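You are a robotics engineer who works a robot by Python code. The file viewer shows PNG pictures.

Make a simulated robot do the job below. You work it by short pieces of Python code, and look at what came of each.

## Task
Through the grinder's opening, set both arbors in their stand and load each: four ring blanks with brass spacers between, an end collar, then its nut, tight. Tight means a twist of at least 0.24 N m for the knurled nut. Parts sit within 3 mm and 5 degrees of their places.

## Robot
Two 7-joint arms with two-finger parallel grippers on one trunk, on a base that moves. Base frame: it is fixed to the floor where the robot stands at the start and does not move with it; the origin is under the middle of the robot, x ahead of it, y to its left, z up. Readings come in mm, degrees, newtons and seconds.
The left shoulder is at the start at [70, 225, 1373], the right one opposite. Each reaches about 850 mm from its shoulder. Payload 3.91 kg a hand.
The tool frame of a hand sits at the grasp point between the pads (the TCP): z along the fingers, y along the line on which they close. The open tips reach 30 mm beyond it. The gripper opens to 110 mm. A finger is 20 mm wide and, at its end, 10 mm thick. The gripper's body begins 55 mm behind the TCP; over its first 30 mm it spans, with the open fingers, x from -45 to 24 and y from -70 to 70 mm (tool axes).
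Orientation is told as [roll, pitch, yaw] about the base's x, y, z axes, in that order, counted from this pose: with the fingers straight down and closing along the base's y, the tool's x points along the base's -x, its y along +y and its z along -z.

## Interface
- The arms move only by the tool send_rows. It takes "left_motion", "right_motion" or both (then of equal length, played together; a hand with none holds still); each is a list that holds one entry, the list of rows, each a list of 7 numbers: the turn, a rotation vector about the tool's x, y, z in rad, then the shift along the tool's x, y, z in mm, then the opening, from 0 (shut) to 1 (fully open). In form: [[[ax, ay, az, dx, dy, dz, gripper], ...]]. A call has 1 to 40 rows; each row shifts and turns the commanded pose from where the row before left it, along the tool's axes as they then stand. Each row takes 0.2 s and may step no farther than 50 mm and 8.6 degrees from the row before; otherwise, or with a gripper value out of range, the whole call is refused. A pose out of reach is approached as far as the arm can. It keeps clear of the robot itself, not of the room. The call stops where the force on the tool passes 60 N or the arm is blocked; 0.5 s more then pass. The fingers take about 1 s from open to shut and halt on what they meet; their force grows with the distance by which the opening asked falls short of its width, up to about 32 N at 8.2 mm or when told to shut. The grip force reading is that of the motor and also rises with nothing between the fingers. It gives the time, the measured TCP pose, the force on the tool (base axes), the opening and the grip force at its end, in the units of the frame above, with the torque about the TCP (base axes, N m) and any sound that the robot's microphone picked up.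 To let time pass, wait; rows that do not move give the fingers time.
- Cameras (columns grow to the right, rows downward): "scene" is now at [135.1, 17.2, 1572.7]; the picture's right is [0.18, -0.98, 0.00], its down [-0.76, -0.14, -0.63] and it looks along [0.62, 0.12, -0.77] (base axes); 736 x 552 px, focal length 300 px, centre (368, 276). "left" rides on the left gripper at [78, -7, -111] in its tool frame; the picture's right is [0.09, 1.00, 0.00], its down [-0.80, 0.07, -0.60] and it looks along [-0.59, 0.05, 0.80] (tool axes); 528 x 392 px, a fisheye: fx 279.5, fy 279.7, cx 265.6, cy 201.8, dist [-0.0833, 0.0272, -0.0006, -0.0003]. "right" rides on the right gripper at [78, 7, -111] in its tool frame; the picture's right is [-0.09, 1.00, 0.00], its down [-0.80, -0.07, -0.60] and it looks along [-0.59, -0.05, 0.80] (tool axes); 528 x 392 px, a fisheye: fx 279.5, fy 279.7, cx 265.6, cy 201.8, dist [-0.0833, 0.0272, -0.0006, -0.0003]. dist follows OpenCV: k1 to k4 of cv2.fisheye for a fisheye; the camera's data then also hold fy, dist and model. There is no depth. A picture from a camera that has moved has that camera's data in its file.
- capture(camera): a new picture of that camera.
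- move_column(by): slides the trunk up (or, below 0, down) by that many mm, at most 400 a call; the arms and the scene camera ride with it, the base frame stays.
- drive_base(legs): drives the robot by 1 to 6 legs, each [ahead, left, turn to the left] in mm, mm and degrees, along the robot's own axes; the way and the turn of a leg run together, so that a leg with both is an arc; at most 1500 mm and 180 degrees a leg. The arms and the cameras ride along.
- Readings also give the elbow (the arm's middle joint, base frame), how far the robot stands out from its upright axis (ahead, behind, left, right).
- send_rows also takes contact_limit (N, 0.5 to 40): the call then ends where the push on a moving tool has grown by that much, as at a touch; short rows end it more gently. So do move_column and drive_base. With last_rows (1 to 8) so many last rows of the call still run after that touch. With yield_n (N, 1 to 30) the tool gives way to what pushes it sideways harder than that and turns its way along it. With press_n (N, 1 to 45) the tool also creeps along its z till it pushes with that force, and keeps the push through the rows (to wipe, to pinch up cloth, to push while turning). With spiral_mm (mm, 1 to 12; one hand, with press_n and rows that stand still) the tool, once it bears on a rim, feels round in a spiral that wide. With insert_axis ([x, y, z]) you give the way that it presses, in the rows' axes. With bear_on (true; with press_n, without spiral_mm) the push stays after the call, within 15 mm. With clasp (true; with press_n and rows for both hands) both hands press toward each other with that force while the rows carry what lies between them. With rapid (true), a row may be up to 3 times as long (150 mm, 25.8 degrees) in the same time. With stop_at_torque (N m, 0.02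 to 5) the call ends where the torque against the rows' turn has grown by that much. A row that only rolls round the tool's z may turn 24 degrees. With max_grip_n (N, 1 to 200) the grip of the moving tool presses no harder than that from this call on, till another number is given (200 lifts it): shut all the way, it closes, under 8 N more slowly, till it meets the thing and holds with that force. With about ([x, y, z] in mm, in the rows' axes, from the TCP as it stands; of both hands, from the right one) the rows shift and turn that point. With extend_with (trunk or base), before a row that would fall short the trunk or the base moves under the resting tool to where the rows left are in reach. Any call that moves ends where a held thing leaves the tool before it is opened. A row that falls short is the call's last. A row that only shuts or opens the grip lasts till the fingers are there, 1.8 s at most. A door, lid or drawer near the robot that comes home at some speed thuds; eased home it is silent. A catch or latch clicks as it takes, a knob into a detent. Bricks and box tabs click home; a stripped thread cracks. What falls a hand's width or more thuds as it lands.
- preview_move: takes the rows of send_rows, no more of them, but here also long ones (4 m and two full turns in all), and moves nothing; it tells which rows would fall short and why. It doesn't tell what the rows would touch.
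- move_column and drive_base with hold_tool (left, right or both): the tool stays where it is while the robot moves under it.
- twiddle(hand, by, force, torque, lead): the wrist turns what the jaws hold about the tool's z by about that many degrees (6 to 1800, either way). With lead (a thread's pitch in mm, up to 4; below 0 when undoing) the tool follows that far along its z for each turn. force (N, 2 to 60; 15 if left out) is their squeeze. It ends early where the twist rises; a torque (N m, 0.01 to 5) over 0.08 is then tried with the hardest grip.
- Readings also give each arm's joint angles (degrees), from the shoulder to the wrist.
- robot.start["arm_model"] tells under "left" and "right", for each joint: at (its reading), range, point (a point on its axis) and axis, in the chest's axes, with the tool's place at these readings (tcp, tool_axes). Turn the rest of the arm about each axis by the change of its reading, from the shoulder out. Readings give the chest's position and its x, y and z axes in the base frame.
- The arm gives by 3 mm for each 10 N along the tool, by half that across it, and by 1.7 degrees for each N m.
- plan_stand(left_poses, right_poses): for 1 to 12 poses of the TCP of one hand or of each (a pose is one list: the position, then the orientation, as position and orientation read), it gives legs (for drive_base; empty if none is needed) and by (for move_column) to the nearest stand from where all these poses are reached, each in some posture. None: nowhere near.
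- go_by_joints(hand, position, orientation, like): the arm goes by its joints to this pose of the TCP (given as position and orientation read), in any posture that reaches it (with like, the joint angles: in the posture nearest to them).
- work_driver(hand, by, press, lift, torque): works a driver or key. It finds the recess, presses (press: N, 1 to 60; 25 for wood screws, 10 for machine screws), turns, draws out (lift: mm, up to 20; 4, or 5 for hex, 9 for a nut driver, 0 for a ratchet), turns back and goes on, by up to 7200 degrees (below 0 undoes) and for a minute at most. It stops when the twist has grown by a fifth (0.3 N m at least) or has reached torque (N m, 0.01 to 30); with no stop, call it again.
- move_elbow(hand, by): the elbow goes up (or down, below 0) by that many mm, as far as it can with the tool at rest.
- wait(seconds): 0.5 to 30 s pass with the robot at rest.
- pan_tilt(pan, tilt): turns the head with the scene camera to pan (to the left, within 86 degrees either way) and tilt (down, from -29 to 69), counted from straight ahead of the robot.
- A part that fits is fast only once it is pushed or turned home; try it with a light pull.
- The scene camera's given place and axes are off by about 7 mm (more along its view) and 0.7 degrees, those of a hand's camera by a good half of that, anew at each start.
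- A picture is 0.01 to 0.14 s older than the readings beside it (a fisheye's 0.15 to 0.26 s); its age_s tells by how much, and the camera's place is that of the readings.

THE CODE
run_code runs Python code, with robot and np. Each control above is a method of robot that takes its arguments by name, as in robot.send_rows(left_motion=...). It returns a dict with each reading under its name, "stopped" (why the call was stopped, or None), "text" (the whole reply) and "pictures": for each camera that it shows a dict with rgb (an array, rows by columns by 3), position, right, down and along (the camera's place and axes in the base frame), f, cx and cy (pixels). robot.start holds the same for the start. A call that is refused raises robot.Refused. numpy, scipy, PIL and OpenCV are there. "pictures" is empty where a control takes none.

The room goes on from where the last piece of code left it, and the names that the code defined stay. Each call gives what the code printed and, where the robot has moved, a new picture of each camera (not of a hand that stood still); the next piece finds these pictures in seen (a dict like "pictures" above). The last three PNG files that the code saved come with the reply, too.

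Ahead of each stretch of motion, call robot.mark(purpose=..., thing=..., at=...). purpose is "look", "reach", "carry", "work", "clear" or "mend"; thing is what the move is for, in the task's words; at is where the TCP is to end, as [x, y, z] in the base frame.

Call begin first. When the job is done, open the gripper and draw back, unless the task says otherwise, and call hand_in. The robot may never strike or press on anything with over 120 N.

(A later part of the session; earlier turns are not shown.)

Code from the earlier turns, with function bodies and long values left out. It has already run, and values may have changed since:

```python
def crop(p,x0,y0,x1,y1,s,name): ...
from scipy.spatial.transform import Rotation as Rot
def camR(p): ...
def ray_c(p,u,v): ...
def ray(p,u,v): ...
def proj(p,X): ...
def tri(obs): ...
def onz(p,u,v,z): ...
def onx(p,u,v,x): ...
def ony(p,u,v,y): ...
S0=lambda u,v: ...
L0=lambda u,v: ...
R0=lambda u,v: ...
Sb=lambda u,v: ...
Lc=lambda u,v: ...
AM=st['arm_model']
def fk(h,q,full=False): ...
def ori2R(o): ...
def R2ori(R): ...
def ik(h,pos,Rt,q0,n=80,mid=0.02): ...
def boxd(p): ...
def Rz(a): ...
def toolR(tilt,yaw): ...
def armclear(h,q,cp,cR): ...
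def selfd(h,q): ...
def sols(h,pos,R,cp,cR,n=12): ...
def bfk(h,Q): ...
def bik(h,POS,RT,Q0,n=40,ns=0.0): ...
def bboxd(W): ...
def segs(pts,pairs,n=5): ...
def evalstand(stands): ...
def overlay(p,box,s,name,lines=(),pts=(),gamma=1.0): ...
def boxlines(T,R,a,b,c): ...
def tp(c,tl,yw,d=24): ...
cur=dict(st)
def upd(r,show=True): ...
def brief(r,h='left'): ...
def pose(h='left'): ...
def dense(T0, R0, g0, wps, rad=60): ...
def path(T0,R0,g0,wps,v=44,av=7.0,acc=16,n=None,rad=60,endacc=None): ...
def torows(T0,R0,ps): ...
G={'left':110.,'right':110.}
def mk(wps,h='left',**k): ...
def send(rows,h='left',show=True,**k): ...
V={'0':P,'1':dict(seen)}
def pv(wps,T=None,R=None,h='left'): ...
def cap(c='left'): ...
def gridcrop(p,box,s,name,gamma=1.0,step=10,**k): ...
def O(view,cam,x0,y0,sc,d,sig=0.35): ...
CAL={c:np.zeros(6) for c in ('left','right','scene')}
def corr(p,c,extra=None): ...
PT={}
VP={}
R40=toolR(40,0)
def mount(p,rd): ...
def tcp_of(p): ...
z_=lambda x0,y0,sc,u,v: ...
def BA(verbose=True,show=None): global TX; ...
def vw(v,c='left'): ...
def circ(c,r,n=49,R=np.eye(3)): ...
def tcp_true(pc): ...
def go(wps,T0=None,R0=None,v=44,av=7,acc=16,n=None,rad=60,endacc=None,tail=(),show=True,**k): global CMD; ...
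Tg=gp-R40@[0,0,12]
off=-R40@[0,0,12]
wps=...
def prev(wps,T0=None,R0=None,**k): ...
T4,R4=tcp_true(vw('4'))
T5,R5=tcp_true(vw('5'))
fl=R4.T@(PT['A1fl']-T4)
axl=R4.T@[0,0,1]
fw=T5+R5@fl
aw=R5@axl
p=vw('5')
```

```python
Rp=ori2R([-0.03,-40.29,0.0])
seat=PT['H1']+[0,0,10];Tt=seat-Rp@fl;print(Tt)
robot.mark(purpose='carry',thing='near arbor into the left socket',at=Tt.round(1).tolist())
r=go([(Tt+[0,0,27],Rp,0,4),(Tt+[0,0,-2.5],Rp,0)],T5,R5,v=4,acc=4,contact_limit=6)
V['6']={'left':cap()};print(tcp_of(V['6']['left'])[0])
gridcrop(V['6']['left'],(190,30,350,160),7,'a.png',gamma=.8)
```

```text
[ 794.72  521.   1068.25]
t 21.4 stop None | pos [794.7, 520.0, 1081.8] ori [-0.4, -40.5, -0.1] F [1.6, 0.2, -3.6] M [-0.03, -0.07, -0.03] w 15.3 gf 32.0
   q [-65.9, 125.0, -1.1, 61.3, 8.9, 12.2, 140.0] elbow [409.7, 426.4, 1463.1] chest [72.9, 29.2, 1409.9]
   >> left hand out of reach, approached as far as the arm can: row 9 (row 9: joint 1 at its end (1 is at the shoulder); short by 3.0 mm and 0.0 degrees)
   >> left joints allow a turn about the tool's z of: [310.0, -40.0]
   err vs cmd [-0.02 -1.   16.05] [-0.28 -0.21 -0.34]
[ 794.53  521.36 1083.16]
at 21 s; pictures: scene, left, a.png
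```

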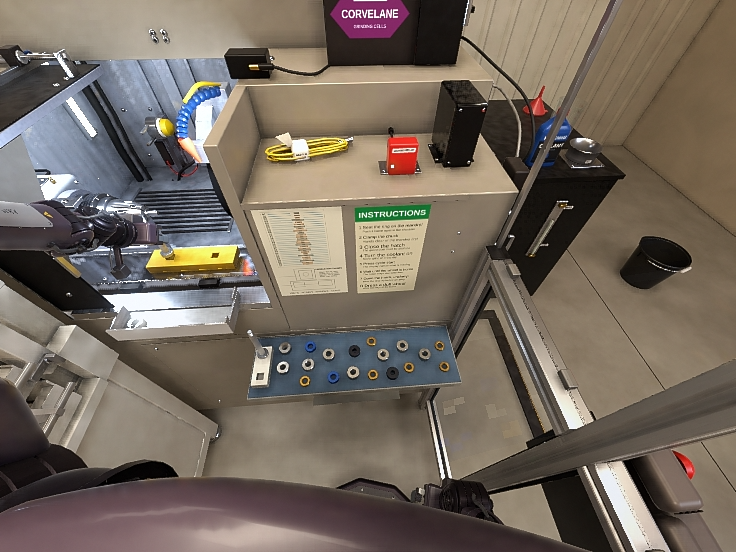

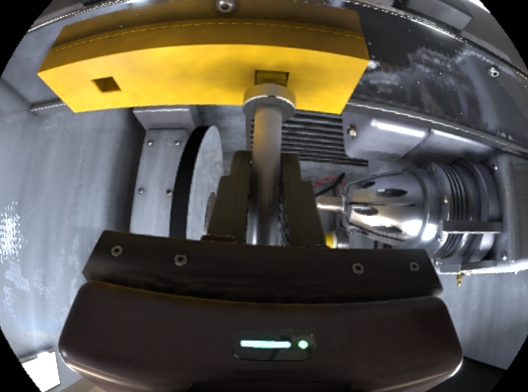

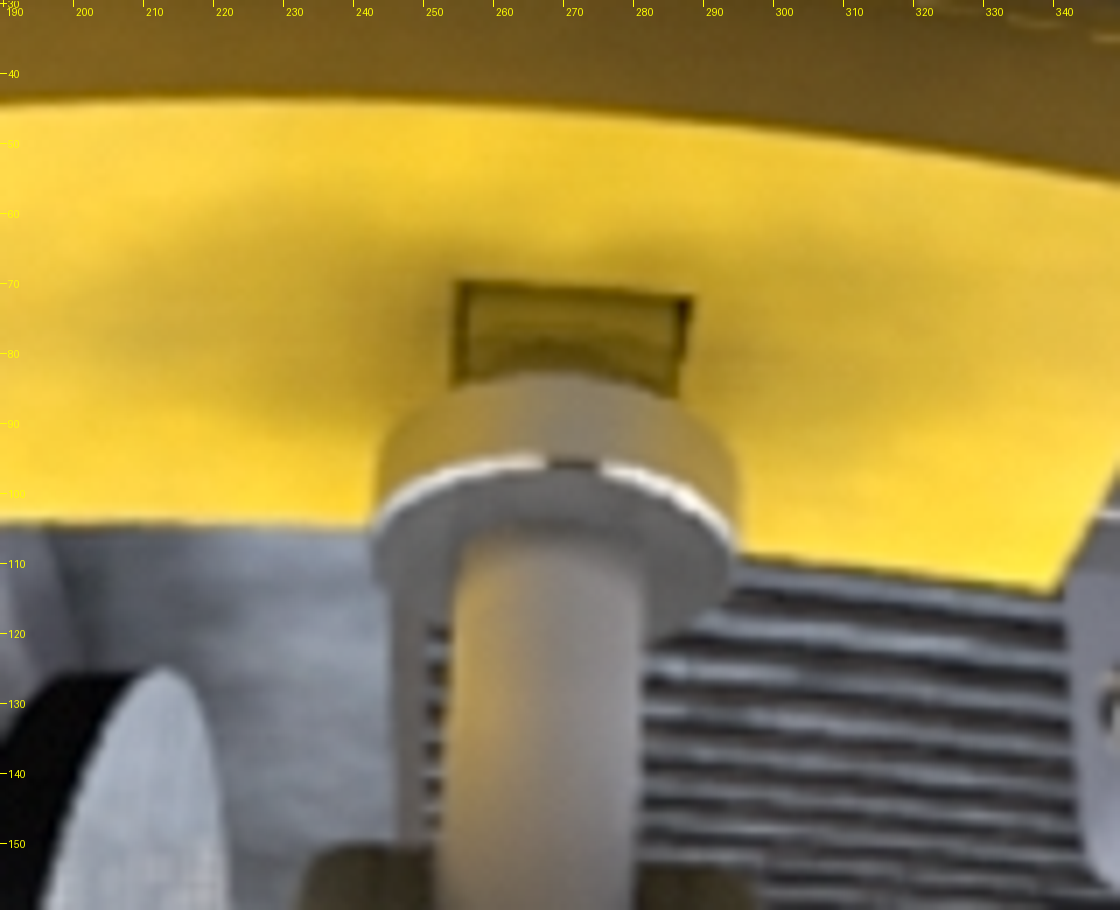

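```python
def chest():
    return np.array(cur['chest position'],float),np.array(cur['chest axes'],float).T
def simik(q,ps,cp,cR,w=np.ones(7),lam=100,ns=None,sub=2):
    rg=np.array(AM['left']['range']);q=np.array(q,float);out=[]
    for p,R,g in ps:
        for it in range(6):
            T,A,pts,ax=fk('left',q,True)
            e=np.r_[cR.T@(p-cp)-T,200*Rot.from_matrix(cR.T@R@A.T).as_rotvec()]
            J=np.vstack([np.cross(ax,T-pts).T,200*ax.T]);Jw=J*w;Jp=w[:,None]*(Jw.T@np.linalg.inv(Jw@Jw.T+lam*np.eye(6)))
            dq=np.degrees(Jp@e)
            if ns is not None and it<3: gq=ns(q);dq+=gq-Jp@J@gq
            q=np.clip(q+dq,rg[:,0],rg[:,1])
        out.append(q.copy())
    return np.array(out)
cp,cR=chest()
ps=path(Tg,R40,0,wps,v=8,acc=8)
Q=simik([-29.7,47.5,-19.4,101.8,11.2,-32.3,55.8],ps,cp,cR);print(Q[::8].round(),Q[-1].round())
for o in sols('left',Tt,Rp,cp,cR,25): print(o)
```

```text
[[-30.  48. -19. 102.  10. -33.  56.]
 [-38.  55. -10. 114.   6. -39.  63.]
 [-49.  60.   7. 124.  -5. -43.  73.]
 [-56.  58.  27. 131. -26. -44.  85.]
 [-53.  58.  41. 129. -44. -37.  95.]
 [-50.  62.  45. 120. -48. -29.  95.]
 [-47.  68.  46. 108. -49. -22.  92.]
 [-45.  78.  40.  95. -45. -13.  92.]
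 [-49.  96.  30.  79. -32.   0. 101.]
 [-66. 111.  30.  63. -18.  12. 113.]] [-66. 112.  28.  62. -16.  12. 115.]
(53, 101, 'door', 363, array([ 66.,  72., -86.,  55., -30.,   5.,  91.]), array([ 357.,  476., 1365.]))
(48, 101, 'door', 246, array([ 32.,  28.,  45.,  54., -36., -57.,  -2.]), array([ 371.,  344., 1199.]))
(46, 101, 'door', 229, array([ 35.,  23.,  52.,  56., -26., -62., -18.]), array([ 383.,  316., 1196.]))
(44, 100, 'door', 256, array([ 31.,  31.,  41.,  52., -40., -54.,   5.]), array([ 366.,  358., 1203.]))
(43, 98, 'door', 354, array([ 39.,  67., -39.,  52., -41.,  -5.,  72.]), array([ 346.,  470., 1319.]))
(42, 101, 'door', 220, array([ 38.,  19.,  55.,  57., -17., -64., -29.]), array([ 391.,  299., 1198.]))
(39, 101, 'door', 215, array([ 41.,  16.,  59.,  58.,  -6., -66., -43.]), array([ 403.,  282., 1204.]))
(39, 101, 'door', 215, array([ 41.,  16.,  59.,  58.,  -6., -66., -44.]), array([ 403.,  281., 1204.]))
(38, 93, 'door', 341, array([ 31.,  60., -17.,  50., -46., -14.,  60.]), array([ 344.,  458., 1288.]))
(37, 92, 'door', 338, array([ 30.,  59., -12.,  50., -47., -16.,  57.]), array([ 344.,  454., 1282.]))
(36, 101, 'door', 224, array([ 52.,  13.,  68.,  57.,  23., -63., -79.]), array([ 436.,  256., 1239.]))
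(36, 101, 'door', 229, array([ 55.,  13.,  70.,  55.,  29., -61., -87.]), array([ 444.,  254., 1251.]))
(36, 101, 'door', 241, array([  61.,   13.,   77.,   53.,   38.,  -56., -102.]), array([ 458.,  254., 1275.]))
(36, 101, 'door', 218, array([ 48.,  13.,  64.,  58.,  13., -65., -67.]), array([ 424.,  262., 1224.]))
(36, 91, 'door', 334, array([ 29.,  57.,  -8.,  50., -48., -19.,  54.]), array([ 344.,  450., 1275.]))
(35, 91, 'door', 300, array([ 27.,  45.,  19.,  49., -49., -37.,  32.]), array([ 350.,  412., 1232.]))
(35, 90, 'door', 328, array([ 28.,  55.,  -2.,  49., -49., -22.,  49.]), array([ 345.,  444., 1265.]))
(35, 89, 'door', 322, array([ 27.,  53.,   3.,  49., -49., -25.,  46.]), array([ 346.,  437., 1258.]))
(7, 101, 'door', 295, array([  93.,   28.,  132.,   51.,   45.,  -11., -165.]), array([ 477.,  320., 1411.]))
at 21 s; pictures: none, as the robot has not moved
```

```python
robot.mark(purpose='carry',thing='near arbor into the left socket',at=Tt.round(1).tolist())
r=robot.move_column(by=-17,contact_limit=6);upd(r)
V['7']={'left':cap()};print(tcp_of(V['7']['left'])[0])
gridcrop(V['7']['left'],(190,30,350,160),7,'a.png',gamma=.8)
```

```text
t 23.4 stop the force on the tool changed by as much as was asked; the commanded pose is now the measured one | pos [795.5, 521.0, 1068.1] ori [0.0, -40.3, -0.1] F [0.1, 0.9, -2.1] M [0.03, -0.01, 0.01] w 15.3 gf 31.9
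   q [-65.0, 125.5, -1.8, 61.5, 8.5, 12.4, 140.3] elbow [409.9, 426.1, 1447.0] chest [71.5, 28.8, 1391.1]
   >> stopped: the force on the tool changed by as much as was asked; the commanded pose is now the measured one
[ 796.33  521.37 1068.93]
at 23 s; pictures: scene, right, left, a.png
```

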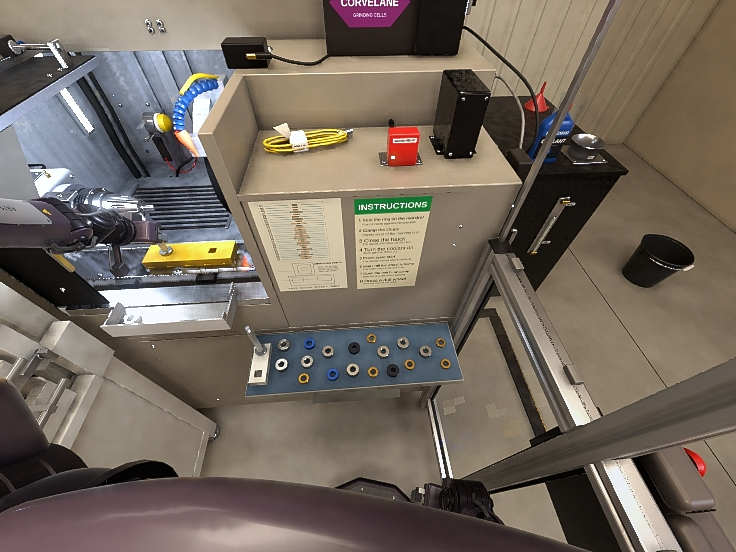

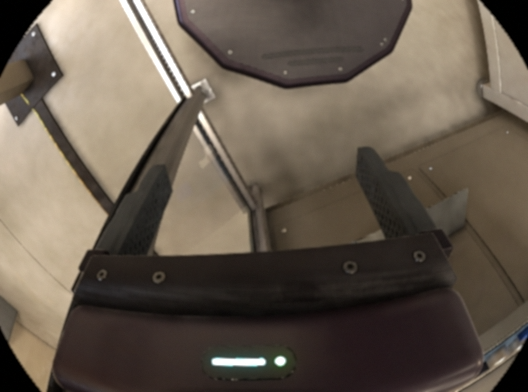

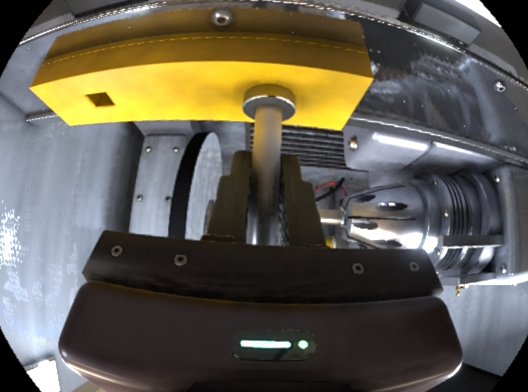

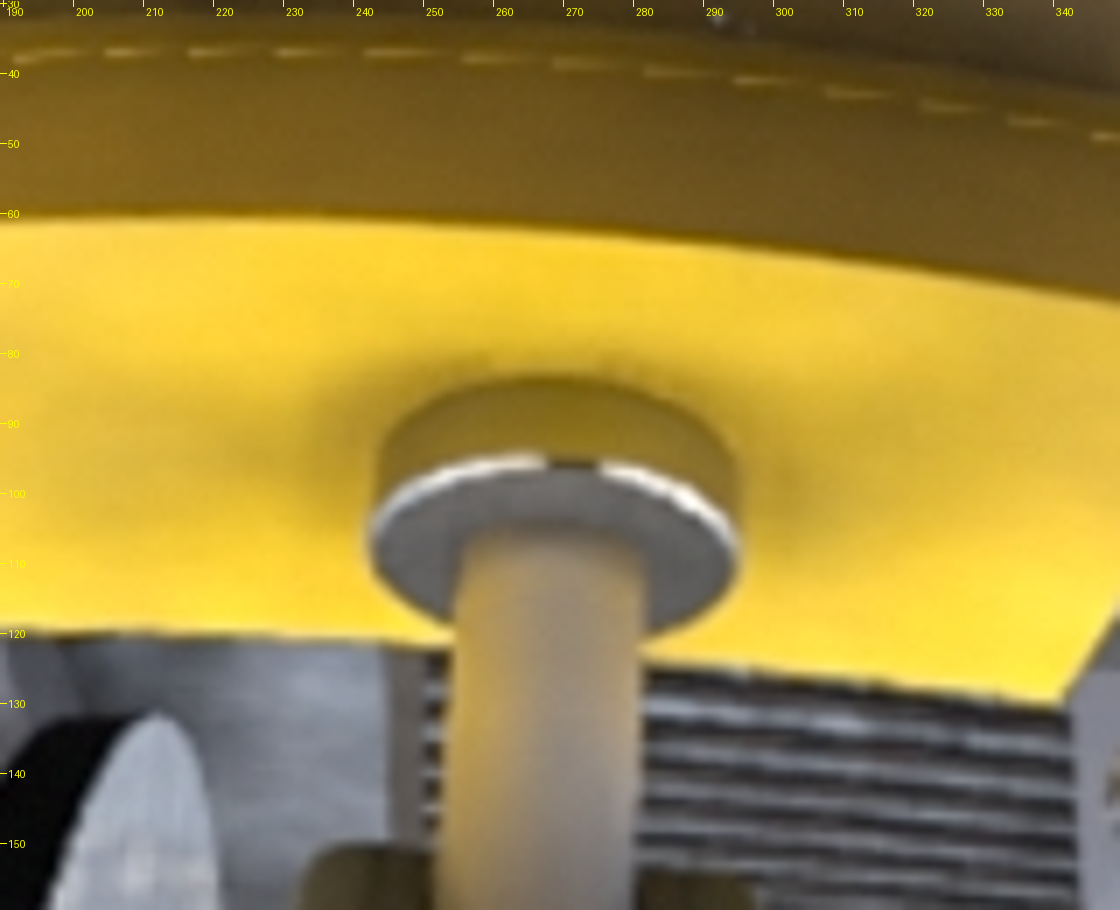

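```python
cp,cR=chest();T7,R7=pose()
def report(Q,tag=''):
    rg=np.array(AM['left']['range']);mg=np.minimum(Q-rg[:,0],rg[:,1]-Q);i,j=np.unravel_index(mg.argmin(),mg.shape)
    T,A,pts,ax=bfk('left',Q);W=segs(pts,((1,3),(3,4),(4,5)))@cR.T+cp
    print(tag,'end',Q[-1].round(),'min margin %.0f j%d'%(mg.min(),j+1),'max j2 %.0f'%Q[:,1].max(),'clear %.0f'%bboxd(W).min(),'elbow',(cR@pts[-1,3]+cp).round())
g2=np.array([594.3,288.6,858.]);Tg2=g2-R40@[0,0,12];Tp2=Tg2-R40@[0,0,30]
back=[(T7-R40@[0,0,50],R40,40,25),([640,430,1110],R40,40,70),([530,300,1040],R40,40,60),(Tp2-R40@[0,0,50],R40,36,30),(Tp2,R40,36)]
Q=simik(cur['left_joint angles'],path(T7,R7,40,back,v=10),cp,cR);report(Q,'back');print(Q[::6].round())
carry=[(Tg2+[0,0,45],R40,0,15),([560,295,1030],R40,0,40),([590,330,1110],R40,0,60),([770,400,1125],R40,0,30),([796,401,1100],R40,0,10),([796,401,1068],R40,0)]
for seed in ([-25,50,-15,95,8,-33,58],[-15,30,-10,90,-5,-35,40],[-10,15,0,90,-15,-40,25],[0,50,-50,90,10,-35,70],[15,55,-70,90,20,-35,80]):
    q,e=ik('left',cR.T@(Tg2-cp),cR.T@R40,seed);Q=simik(q,path(Tg2,R40,0,carry,v=10),cp,cR);report(Q,str(q.round()))
```

```text
back end [-66. 142.  -2. 108.  20. -48. 144.] min margin 0 j1 max j2 142 clear 101 elbow [ 450.  357. 1469.]
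[[-64. 125.  -2.  62.   8.  13. 140.]
 [-43. 125. -16.  79.   5.   8. 136.]
 [-31. 127. -26.  95.   4.  -0. 135.]
 [-24. 130. -32. 108.   6.  -8. 134.]
 [-23. 130. -34. 118.   6. -17. 133.]
 [-25. 128. -31. 125.   6. -27. 131.]
 [-33. 122. -25. 129.   7. -38. 126.]
 [-55. 110.  -7. 124.  11. -44. 115.]
 [-66. 128.   0. 116.  20. -47. 128.]]
[-19.  46. -17.  96.  -1. -35.  59.] end [ 28.  59. -19.  71. -47. -28.  75.] min margin 17 j4 max j2 79 clear 126 elbow [ 339.  453. 1258.]
[-22.  33.  -4.  96.  -4. -35.  44.] end [ 23.  48.   1.  70. -50. -38.  61.] min margin 13 j5 max j2 51 clear 126 elbow [ 335.  422. 1212.]
[-22.  18.   7.  96.  -8. -36.  28.] end [ 22.  37.  15.  71. -49. -48.  46.] min margin 0 j5 max j2 37 clear 126 elbow [ 336.  383. 1179.]
[ -4.  62. -43.  96.   4. -35.  78.] end [ 29.  59. -20.  71. -47. -27.  76.] min margin 16 j4 max j2 111 clear 126 elbow [ 340.  454. 1260.]
[ 13.  67. -66.  96.   6. -36.  88.] end [ 39.  66. -41.  72. -43. -20.  86.] min margin 16 j4 max j2 103 clear 126 elbow [ 346.  468. 1297.]
at 23 s; pictures: none, as the robot has not moved
```

```python
back=[(T7-R40@[0,0,50],R40,40,25),([640,450,1130],R40,40)]
Q=simik(cur['left_joint angles'],path(T7,R7,40,back,v=10),cp,cR);report(Q,'back');qa=Q[-1]
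Tm=Tp2-R40@[0,0,70];print(Tm)
qb,e=ik('left',cR.T@(Tm-cp),cR.T@R40,[-32,45,0,110,-10,-40,55]);print(qb.round(),e)
HAND=np.array([[x,y,z] for x in (-24,24) for y in (-58,58) for z in (-55,-120)]+[[x,y,30] for x in(-10,10) for y in (-30,30)]+[[-45,0,-60],[100,-7,-111],[78,-7,-90]],float)
def jpath(qa,qb,n=11):
    for u in np.linspace(0,1,n):
        q=qa+(qb-qa)*u;T,A,pts,ax=fk('left',q,True);Tw=cR@T+cp;Aw=cR@A
        print(Tw.round(),R2ori(Aw).round(),'elbow',(cR@pts[3]+cp).round(),'hand %.0f %s'%boxd(Tw+HAND@Aw.T),'arm %.0f %s'%armclear('left',q,cp,cR)[0])
jpath(qa,qb)
```

```text
back end [-17. 133. -39. 110.   7.  -5. 134.] min margin 2 j1 max j2 133 clear 101 elbow [ 314.  434. 1572.]
[522.31 288.6  943.8 ]
[-42.  44.   2. 119.  -3. -41.  56.] 0.07381188739807008
[ 640.  450. 1130.] [  0. -40.  -0.] elbow [ 314.  434. 1572.] hand 106 tray arm 201 door
[ 630.  414. 1086.] [ -3. -40.  -2.] elbow [ 317.  461. 1534.] hand 60 tray arm 198 tray
[ 619.  378. 1050.] [ -5. -40.  -4.] elbow [ 314.  483. 1493.] hand 24 tray arm 166 tray
[ 608.  346. 1023.] [ -7. -41.  -4.] elbow [ 305.  500. 1452.] hand 0 tray arm 143 tray
[ 597.  318. 1003.] [ -8. -42.  -4.] elbow [ 290.  512. 1410.] hand 0 tray arm 131 tray
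[586. 296. 989.] [ -9. -43.  -4.] elbow [ 270.  518. 1369.] hand 2 tray arm 126 tray
[576. 280. 978.] [ -8. -44.  -3.] elbow [ 245.  519. 1331.] hand 17 tray arm 127 tray
[566. 272. 969.] [ -7. -44.  -2.] elbow [ 216.  514. 1296.] hand 25 tray arm 133 tray
[554. 271. 961.] [ -5. -44.  -2.] elbow [ 183.  503. 1265.] hand 25 tray arm 141 tray
[540. 277. 953.] [ -3. -42.  -1.] elbow [ 149.  486. 1240.] hand 22 tray arm 150 tray
[522. 289. 944.] [  0. -40.  -0.] elbow [ 113.  464. 1219.] hand 34 tray arm 160 tray
at 23 s; pictures: none, as the robot has not moved
```

```python
back=[(T7-R40@[0,0,55],R40,40,25),([530,430,1125],R40,36)]
Q=simik(cur['left_joint angles'],path(T7,R7,40,back,v=10),cp,cR);report(Q,'back');qa=Q[-1]
Tm=Tp2-R40@[0,0,100];print(Tm)
qb,e=ik('left',cR.T@(Tm-cp),cR.T@R40,[-42,45,0,120,-10,-40,55]);print(qb.round(),e)
jpath(qa,qb)
CMD=(T7,R7);G['left']=40;prev(back);G['left']=0
```

```text
back end [ -9. 139. -59. 130.  21. -13. 124.] min margin 2 j1 max j2 139 clear 101 elbow [ 281.  421. 1604.]
[503.02 288.6  966.78]
[-49.  45.   7. 125.  -3. -42.  57.] 0.029299681323426585
[ 530.  430. 1125.] [  0. -40.  -0.] elbow [ 281.  421. 1604.] hand 109 tray arm 272 tray
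[ 529.  380. 1082.] [ -3. -39.  -4.] elbow [ 297.  450. 1564.] hand 69 tray arm 236 tray
[ 526.  332. 1049.] [ -6. -38.  -7.] elbow [ 305.  474. 1521.] hand 43 tray arm 211 tray
[ 522.  288. 1026.] [ -9. -39.  -9.] elbow [ 304.  494. 1475.] hand 33 tray arm 195 tray
[ 519.  252. 1012.] [-11. -41.  -9.] elbow [ 295.  508. 1429.] hand 60 tray arm 189 tray
[ 519.  225. 1004.] [-12. -42.  -8.] elbow [ 277.  517. 1385.] hand 84 tray arm 190 tray
[521. 212. 999.] [-12. -43.  -7.] elbow [ 252.  520. 1343.] hand 92 tray arm 192 tray
[523. 211. 994.] [-11. -44.  -5.] elbow [ 219.  517. 1307.] hand 91 tray arm 192 tray
[524. 225. 988.] [ -9. -44.  -3.] elbow [ 182.  508. 1277.] hand 79 tray arm 189 tray
[518. 251. 979.] [ -5. -43.  -2.] elbow [ 140.  493. 1254.] hand 57 tray arm 186 tray
[503. 289. 967.] [ -0. -40.  -0.] elbow [  97.  472. 1239.] hand 53 tray arm 186 tray
10 every row is in reach
at 23 s; pictures: scene
```

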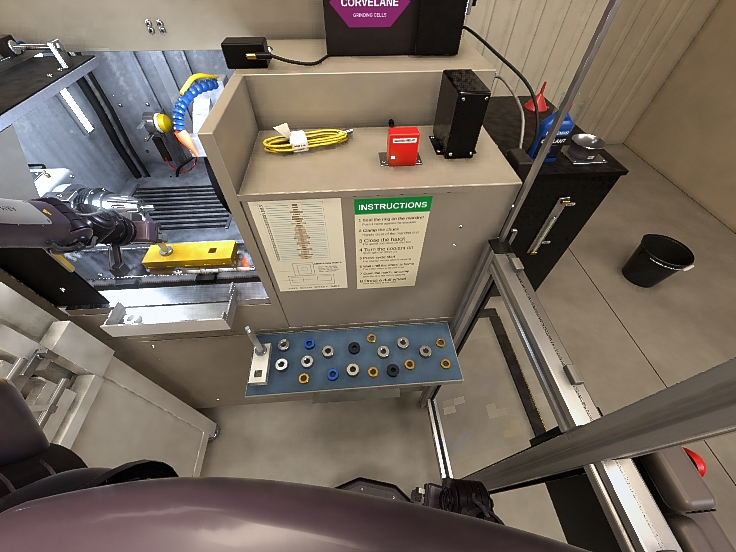

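```python
def relgo(g,wps,T0=None,R0=None,show=True,**k):
    # open in place to g, then travel
    global CMD
    if T0 is None: T0,R0=CMD
    ps=[(T0,R0,g)]+path(T0,R0,g,wps,**k)
    r=send(torows(T0,R0,ps),show=show);CMD=(ps[-1][0],ps[-1][1]) if not r['stopped'] else pose()
    if show: print('   err vs cmd',pose()[0]-ps[-1][0],np.degrees(Rot.from_matrix(pose()[1]@ps[-1][1].T).as_rotvec()))
    return r
robot.mark(purpose='clear',thing='near arbor',at=[530,430,1125])
r=relgo(28,back,acc=10)
V['8']={'left':cap()}
cp,cR=chest();jpath(np.array(cur['left_joint angles']),qb)
gridcrop(V['8']['left'],(170,60,400,250),5,'a.png')
```

```text
t 27.4 stop None | pos [529.5, 429.8, 1125.3] ori [0.0, -40.1, 0.1] F [-0.2, 0.4, -0.5] M [0.01, 0.01, -0.02] w 36.1 gf 0.1
   q [-4.2, 136.8, -60.8, 130.0, 18.0, -13.5, 121.7] elbow [266.0, 431.2, 1599.4] chest [70.2, 27.1, 1393.8]
   >> left joints allow a turn about the tool's z of: [300.0, -60.0]
   err vs cmd [-0.5 -0.2  0.3] [ 0.  -0.1  0.1]
[ 525.  428. 1125.] [ -0. -40.   0.] elbow [ 263.  434. 1599.] hand 111 tray arm 275 tray
[ 528.  375. 1084.] [ -3. -39.  -5.] elbow [ 283.  459. 1561.] hand 72 tray arm 239 tray
[ 526.  325. 1053.] [ -6. -39.  -8.] elbow [ 294.  481. 1517.] hand 46 tray arm 214 tray
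[ 523.  280. 1031.] [ -8. -40. -10.] elbow [ 296.  497. 1472.] hand 39 tray arm 198 tray
[ 521.  243. 1018.] [-10. -41. -10.] elbow [ 289.  509. 1426.] hand 67 tray arm 193 tray
[ 521.  217. 1010.] [-12. -43. -10.] elbow [ 273.  516. 1382.] hand 92 tray arm 195 tray
[ 522.  203. 1005.] [-12. -44.  -8.] elbow [ 249.  517. 1341.] hand 98 tray arm 197 tray
[ 524.  204. 1000.] [-11. -45.  -6.] elbow [ 217.  514. 1306.] hand 97 tray arm 197 tray
[524. 219. 993.] [ -9. -44.  -4.] elbow [ 180.  505. 1277.] hand 85 tray arm 193 tray
[518. 247. 983.] [ -5. -43.  -2.] elbow [ 139.  490. 1255.] hand 60 tray arm 188 tray
[502. 287. 970.] [  0. -40.  -0.] elbow [  96.  470. 1242.] hand 54 tray arm 188 tray
at 27 s; pictures: scene, left, a.png
```

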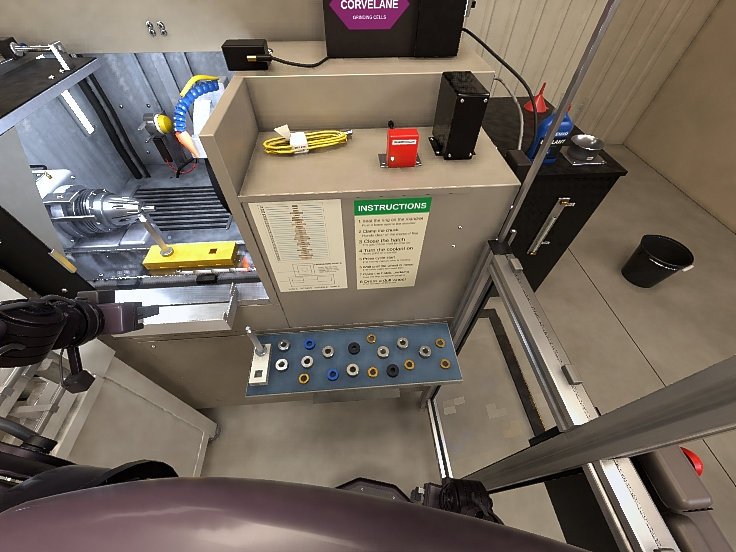

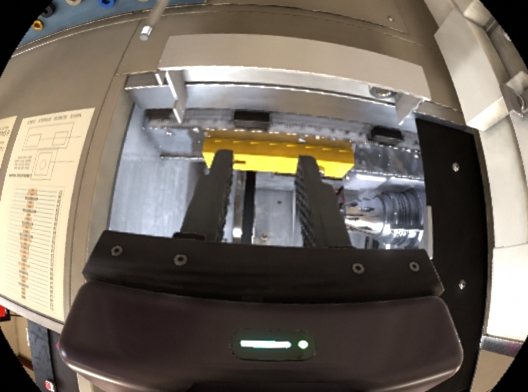

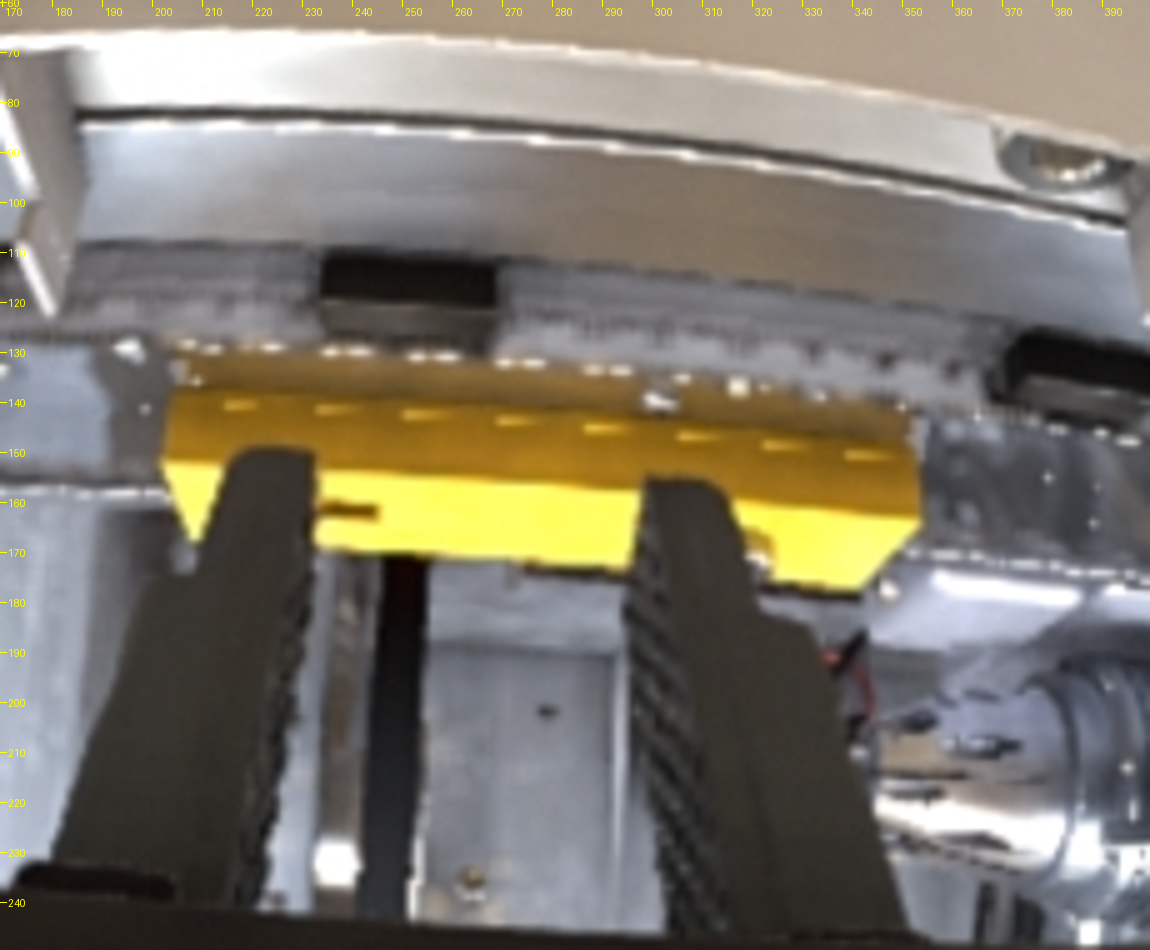

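```python
carry=[(Tg2+[0,0,45],R40,0,15),([570,285,1030],R40,0,40),([600,310,1105],R40,0,50),([770,400,1120],R40,0,30),([796,401,1100],R40,0,10),([796,401,1068],R40,0)]
cand=[]
for seed in ([-49,45,7,125,-3,-42,57],[-45,35,10,125,-8,-42,45],[-40,50,-10,125,5,-42,65],[-25,65,-35,125,15,-42,78]):
    q,e=ik('left',cR.T@(Tm-cp),cR.T@R40,seed);Q=simik(q,path(Tm,R40,0,[(Tg2,R40,0,1)]+carry,v=10),cp,cR);report(Q,str(q.round()));cand.append(q)
```

```text
[-49.  45.   7. 124.  -3. -42.  57.] end [ 23.  50.  -3.  70. -49. -35.  64.] min margin 19 j1 max j2 54 clear 126 elbow [ 335.  427. 1224.]
[-47.  33.  11. 124.  -7. -42.  47.] end [ 22.  43.   7.  70. -49. -42.  54.] min margin 11 j5 max j2 45 clear 126 elbow [ 335.  405. 1201.]
[-51.  59.   2. 124.   3. -42.  67.] end [ 26.  56. -14.  70. -47. -30.  71.] min margin 18 j1 max j2 68 clear 126 elbow [ 337.  444. 1248.]
[-33.  86. -28. 124.  14. -44.  89.] end [-65. 124.  18.  75. -11.  -1. 132.] min margin 1 j1 max j2 124 clear 126 elbow [ 406.  427. 1451.]
at 27 s; pictures: none, as the robot has not moved
```

```python
robot.mark(purpose='reach',thing='second arbor',at=Tg2.round(1).tolist())
r=robot.go_by_joints(hand='left',position=[float(x) for x in Tm],orientation=[0,-40,0],like=[float(x) for x in cand[0]]);upd(r)
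CMD=(Tm,R40)
if not r['stopped']:
    r=go([(Tp2,R40,36)],v=30,acc=10)
    V['9']={'left':cap()}
    gridcrop(V['9']['left'],(60,10,350,250),4.5,'a.png',gamma=.8,lines=[(circ(PT['A2fl'],15.3),'red'),(circ(PT['B1'],16.5),'red')])
```

```text
t 31.1 stop None | pos [502.1, 290.7, 967.6] ori [-0.2, -39.9, -0.2] F [-0.9, -0.2, -0.1] M [-0.02, -0.01, 0.0] w 36.1 gf 0.2
   q [-50.7, 47.5, 6.8, 125.1, -1.5, -41.6, 58.6] elbow [103.0, 476.7, 1248.0] chest [68.2, 27.7, 1392.9]
t 33.0 stop None | pos [567.1, 287.7, 890.2] ori [-0.2, -39.9, -0.2] F [0.4, -0.3, 0.1] M [0.03, -0.01, -0.01] w 36.1 gf 0.0
   q [-27.6, 42.6, -7.6, 103.6, -2.3, -36.4, 53.9] elbow [151.6, 443.2, 1186.7] chest [68.6, 27.6, 1392.9]
   >> left joints allow a turn about the tool's z of: [260.0, -130.0]
   err vs cmd [-0.2  -0.9   0.03] [-0.15  0.1  -0.33]
at 33 s; pictures: scene, left, a.png
```

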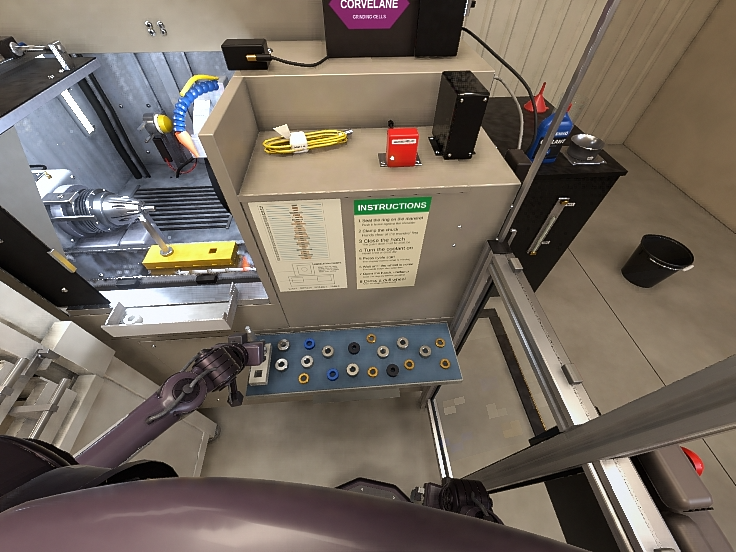

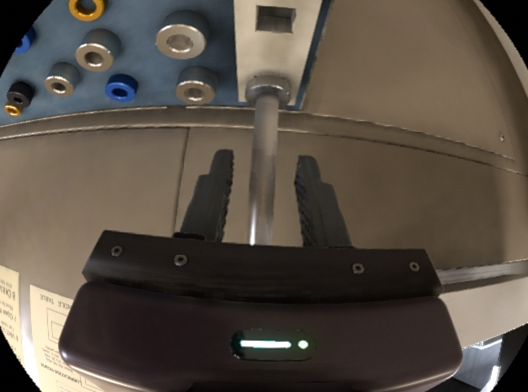

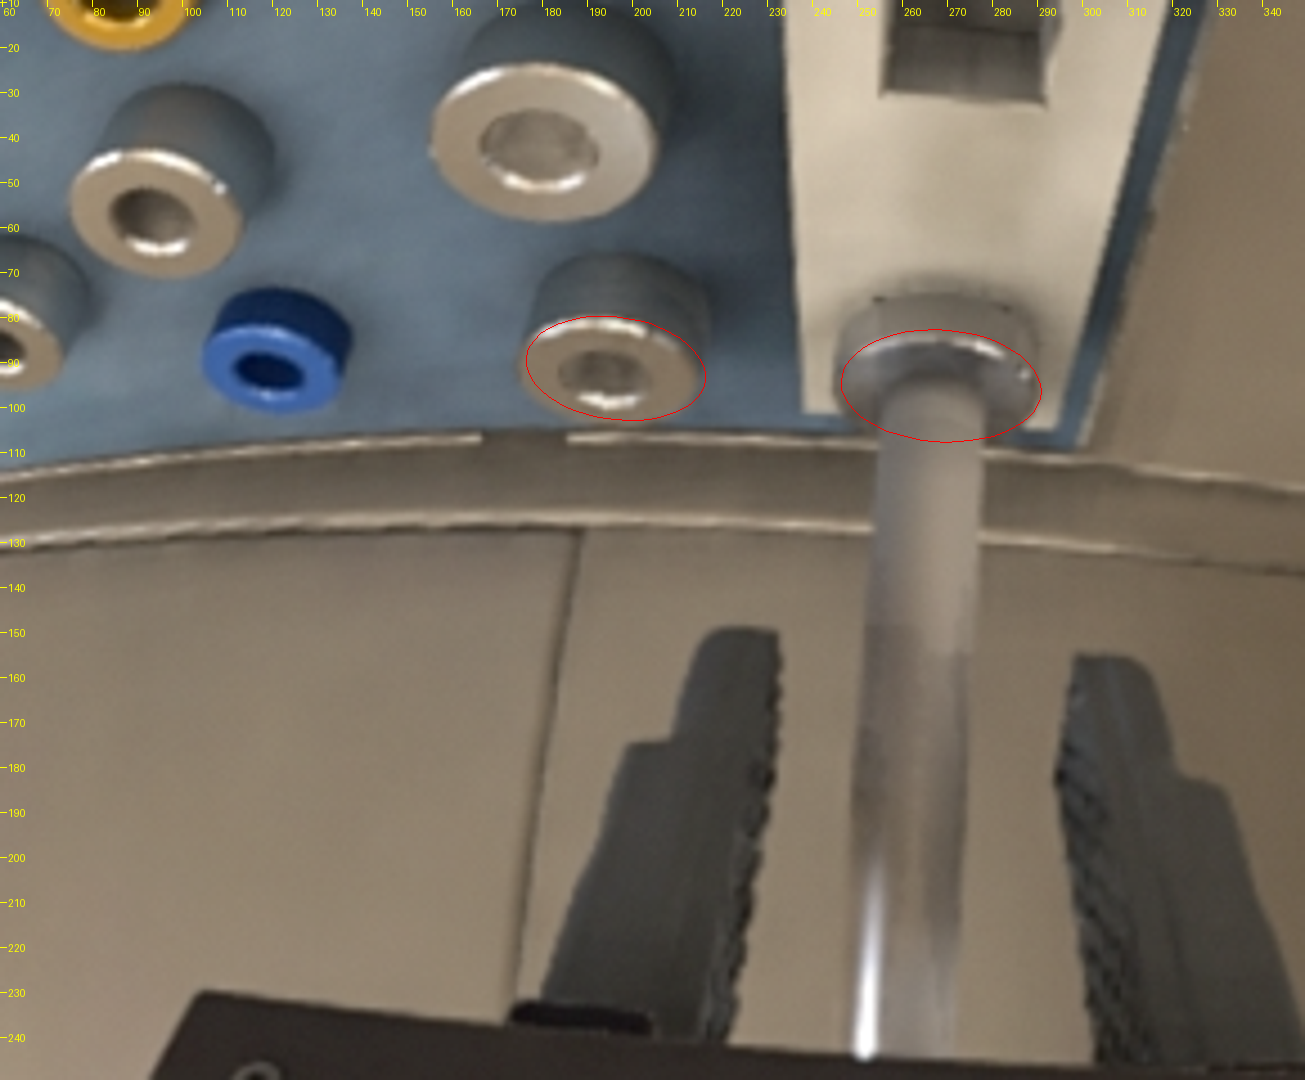

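```python
O('9','left',60,10,4.5,dict(B1=(607,376),B2=(540,150),B3=(154,219),C1=(271,372),A2fl=(935,394)),.4)
BA(verbose=False);print(PT['A2fl'],VP['9','left'],CAL['left'])
T,R=tcp_true(vw('9'));print(T,R2ori(R))
ys=[]
for (ul,ur,v) in ((875,984,480),(852,969,780),(845,957,1000)):
    a=onx(vw('9'),*z_(60,10,4.5,ul,v),PT['A2fl'][0]);b=onx(vw('9'),*z_(60,10,4.5,ur,v+8),PT['A2fl'][0]);print((a+b)/2,np.linalg.norm(a-b));ys.append((a+b)[1]/2)
g2=np.array([PT['A2fl'][0],np.mean(ys),858.]);Tg2=g2-R40@[0,0,12]
robot.mark(purpose='reach',thing='second arbor',at=Tg2.round(1).tolist())
r=go([(Tg2,R40,26)],T,R,v=15,acc=8,tail=(0,))
V['10']={'left':cap()}
if 13<cur['left_width']<17 and np.linalg.norm(cur['left_force'])<8:
    T,R=tcp_of(V['10']['left']);CMD=((CMD[0]+T)/2,R40)
    carry=[(Tg2+[0,0,45],R40,0,15),([570,285,1030],R40,0,40),([600,310,1105],R40,0,50),([770,400,1120],R40,0,30),([795.5,401.3,1104],R40,0)]
    if prev(carry+[([795.5,401.3,1060],R40,0)],v=40,acc=8):
        robot.mark(purpose='carry',thing='second arbor to the right socket of the stand',at=[795.5,401.3,1068])
        r=go(carry,v=40,acc=8)
        V['11']={'left':cap()}
        gridcrop(V['11']['left'],(230,30,310,130),11,'a.png',gamma=.8)
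        gridcrop(V['11']['left'],(150,10,480,250),4,'b.png',gamma=.8)
gridcrop(V['10']['left'],(60,35,340,175),5,'c.png',gamma=.8)
```

```text
[594.15 288.86 812.53] [ 0.52 -0.53 -0.32  0.02  0.    0.03] [ 0.13 -1.93 -1.22 -0.63  0.1   0.15]
[566.89 289.77 890.03] [ -0.21 -39.89  -0.17]
[594.15 288.99 829.06] 16.051265649867002
[594.15 289.03 875.47] 15.60457095049576
[594.15 289.53 904.81] 14.395077526909066
t 34.9 stop None | pos [586.4, 287.9, 867.6] ori [0.0, -40.2, 0.2] F [0.2, -0.3, -0.1] M [0.0, -0.03, -0.04] w 15.4 gf 31.8
   q [-21.4, 39.9, -11.0, 96.4, -1.3, -34.5, 51.6] elbow [172.3, 425.6, 1166.5] chest [68.7, 27.5, 1392.9]
   >> left joints allow a turn about the tool's z of: [270.0, -130.0]
   err vs cmd [-0.04 -1.28  0.41] [ 0.  -0.2  0.2]
18 every row is in reach
t 38.8 stop None | pos [796.0, 402.3, 1103.9] ori [0.1, -40.2, 0.1] F [-0.5, -0.8, -2.4] M [0.02, 0.03, 0.0] w 15.4 gf 31.7
   q [24.2, 52.3, -1.1, 74.3, -55.2, -37.5, 69.3] elbow [336.9, 437.7, 1233.0] chest [72.3, 28.5, 1394.1]
   >> left joints allow a turn about the tool's z of: [270.0, -350.0]
   err vs cmd [ 0.5  1.  -0.1] [ 0.08 -0.2   0.16]
at 39 s; pictures: scene, left, a.png, b.png, c.png
```

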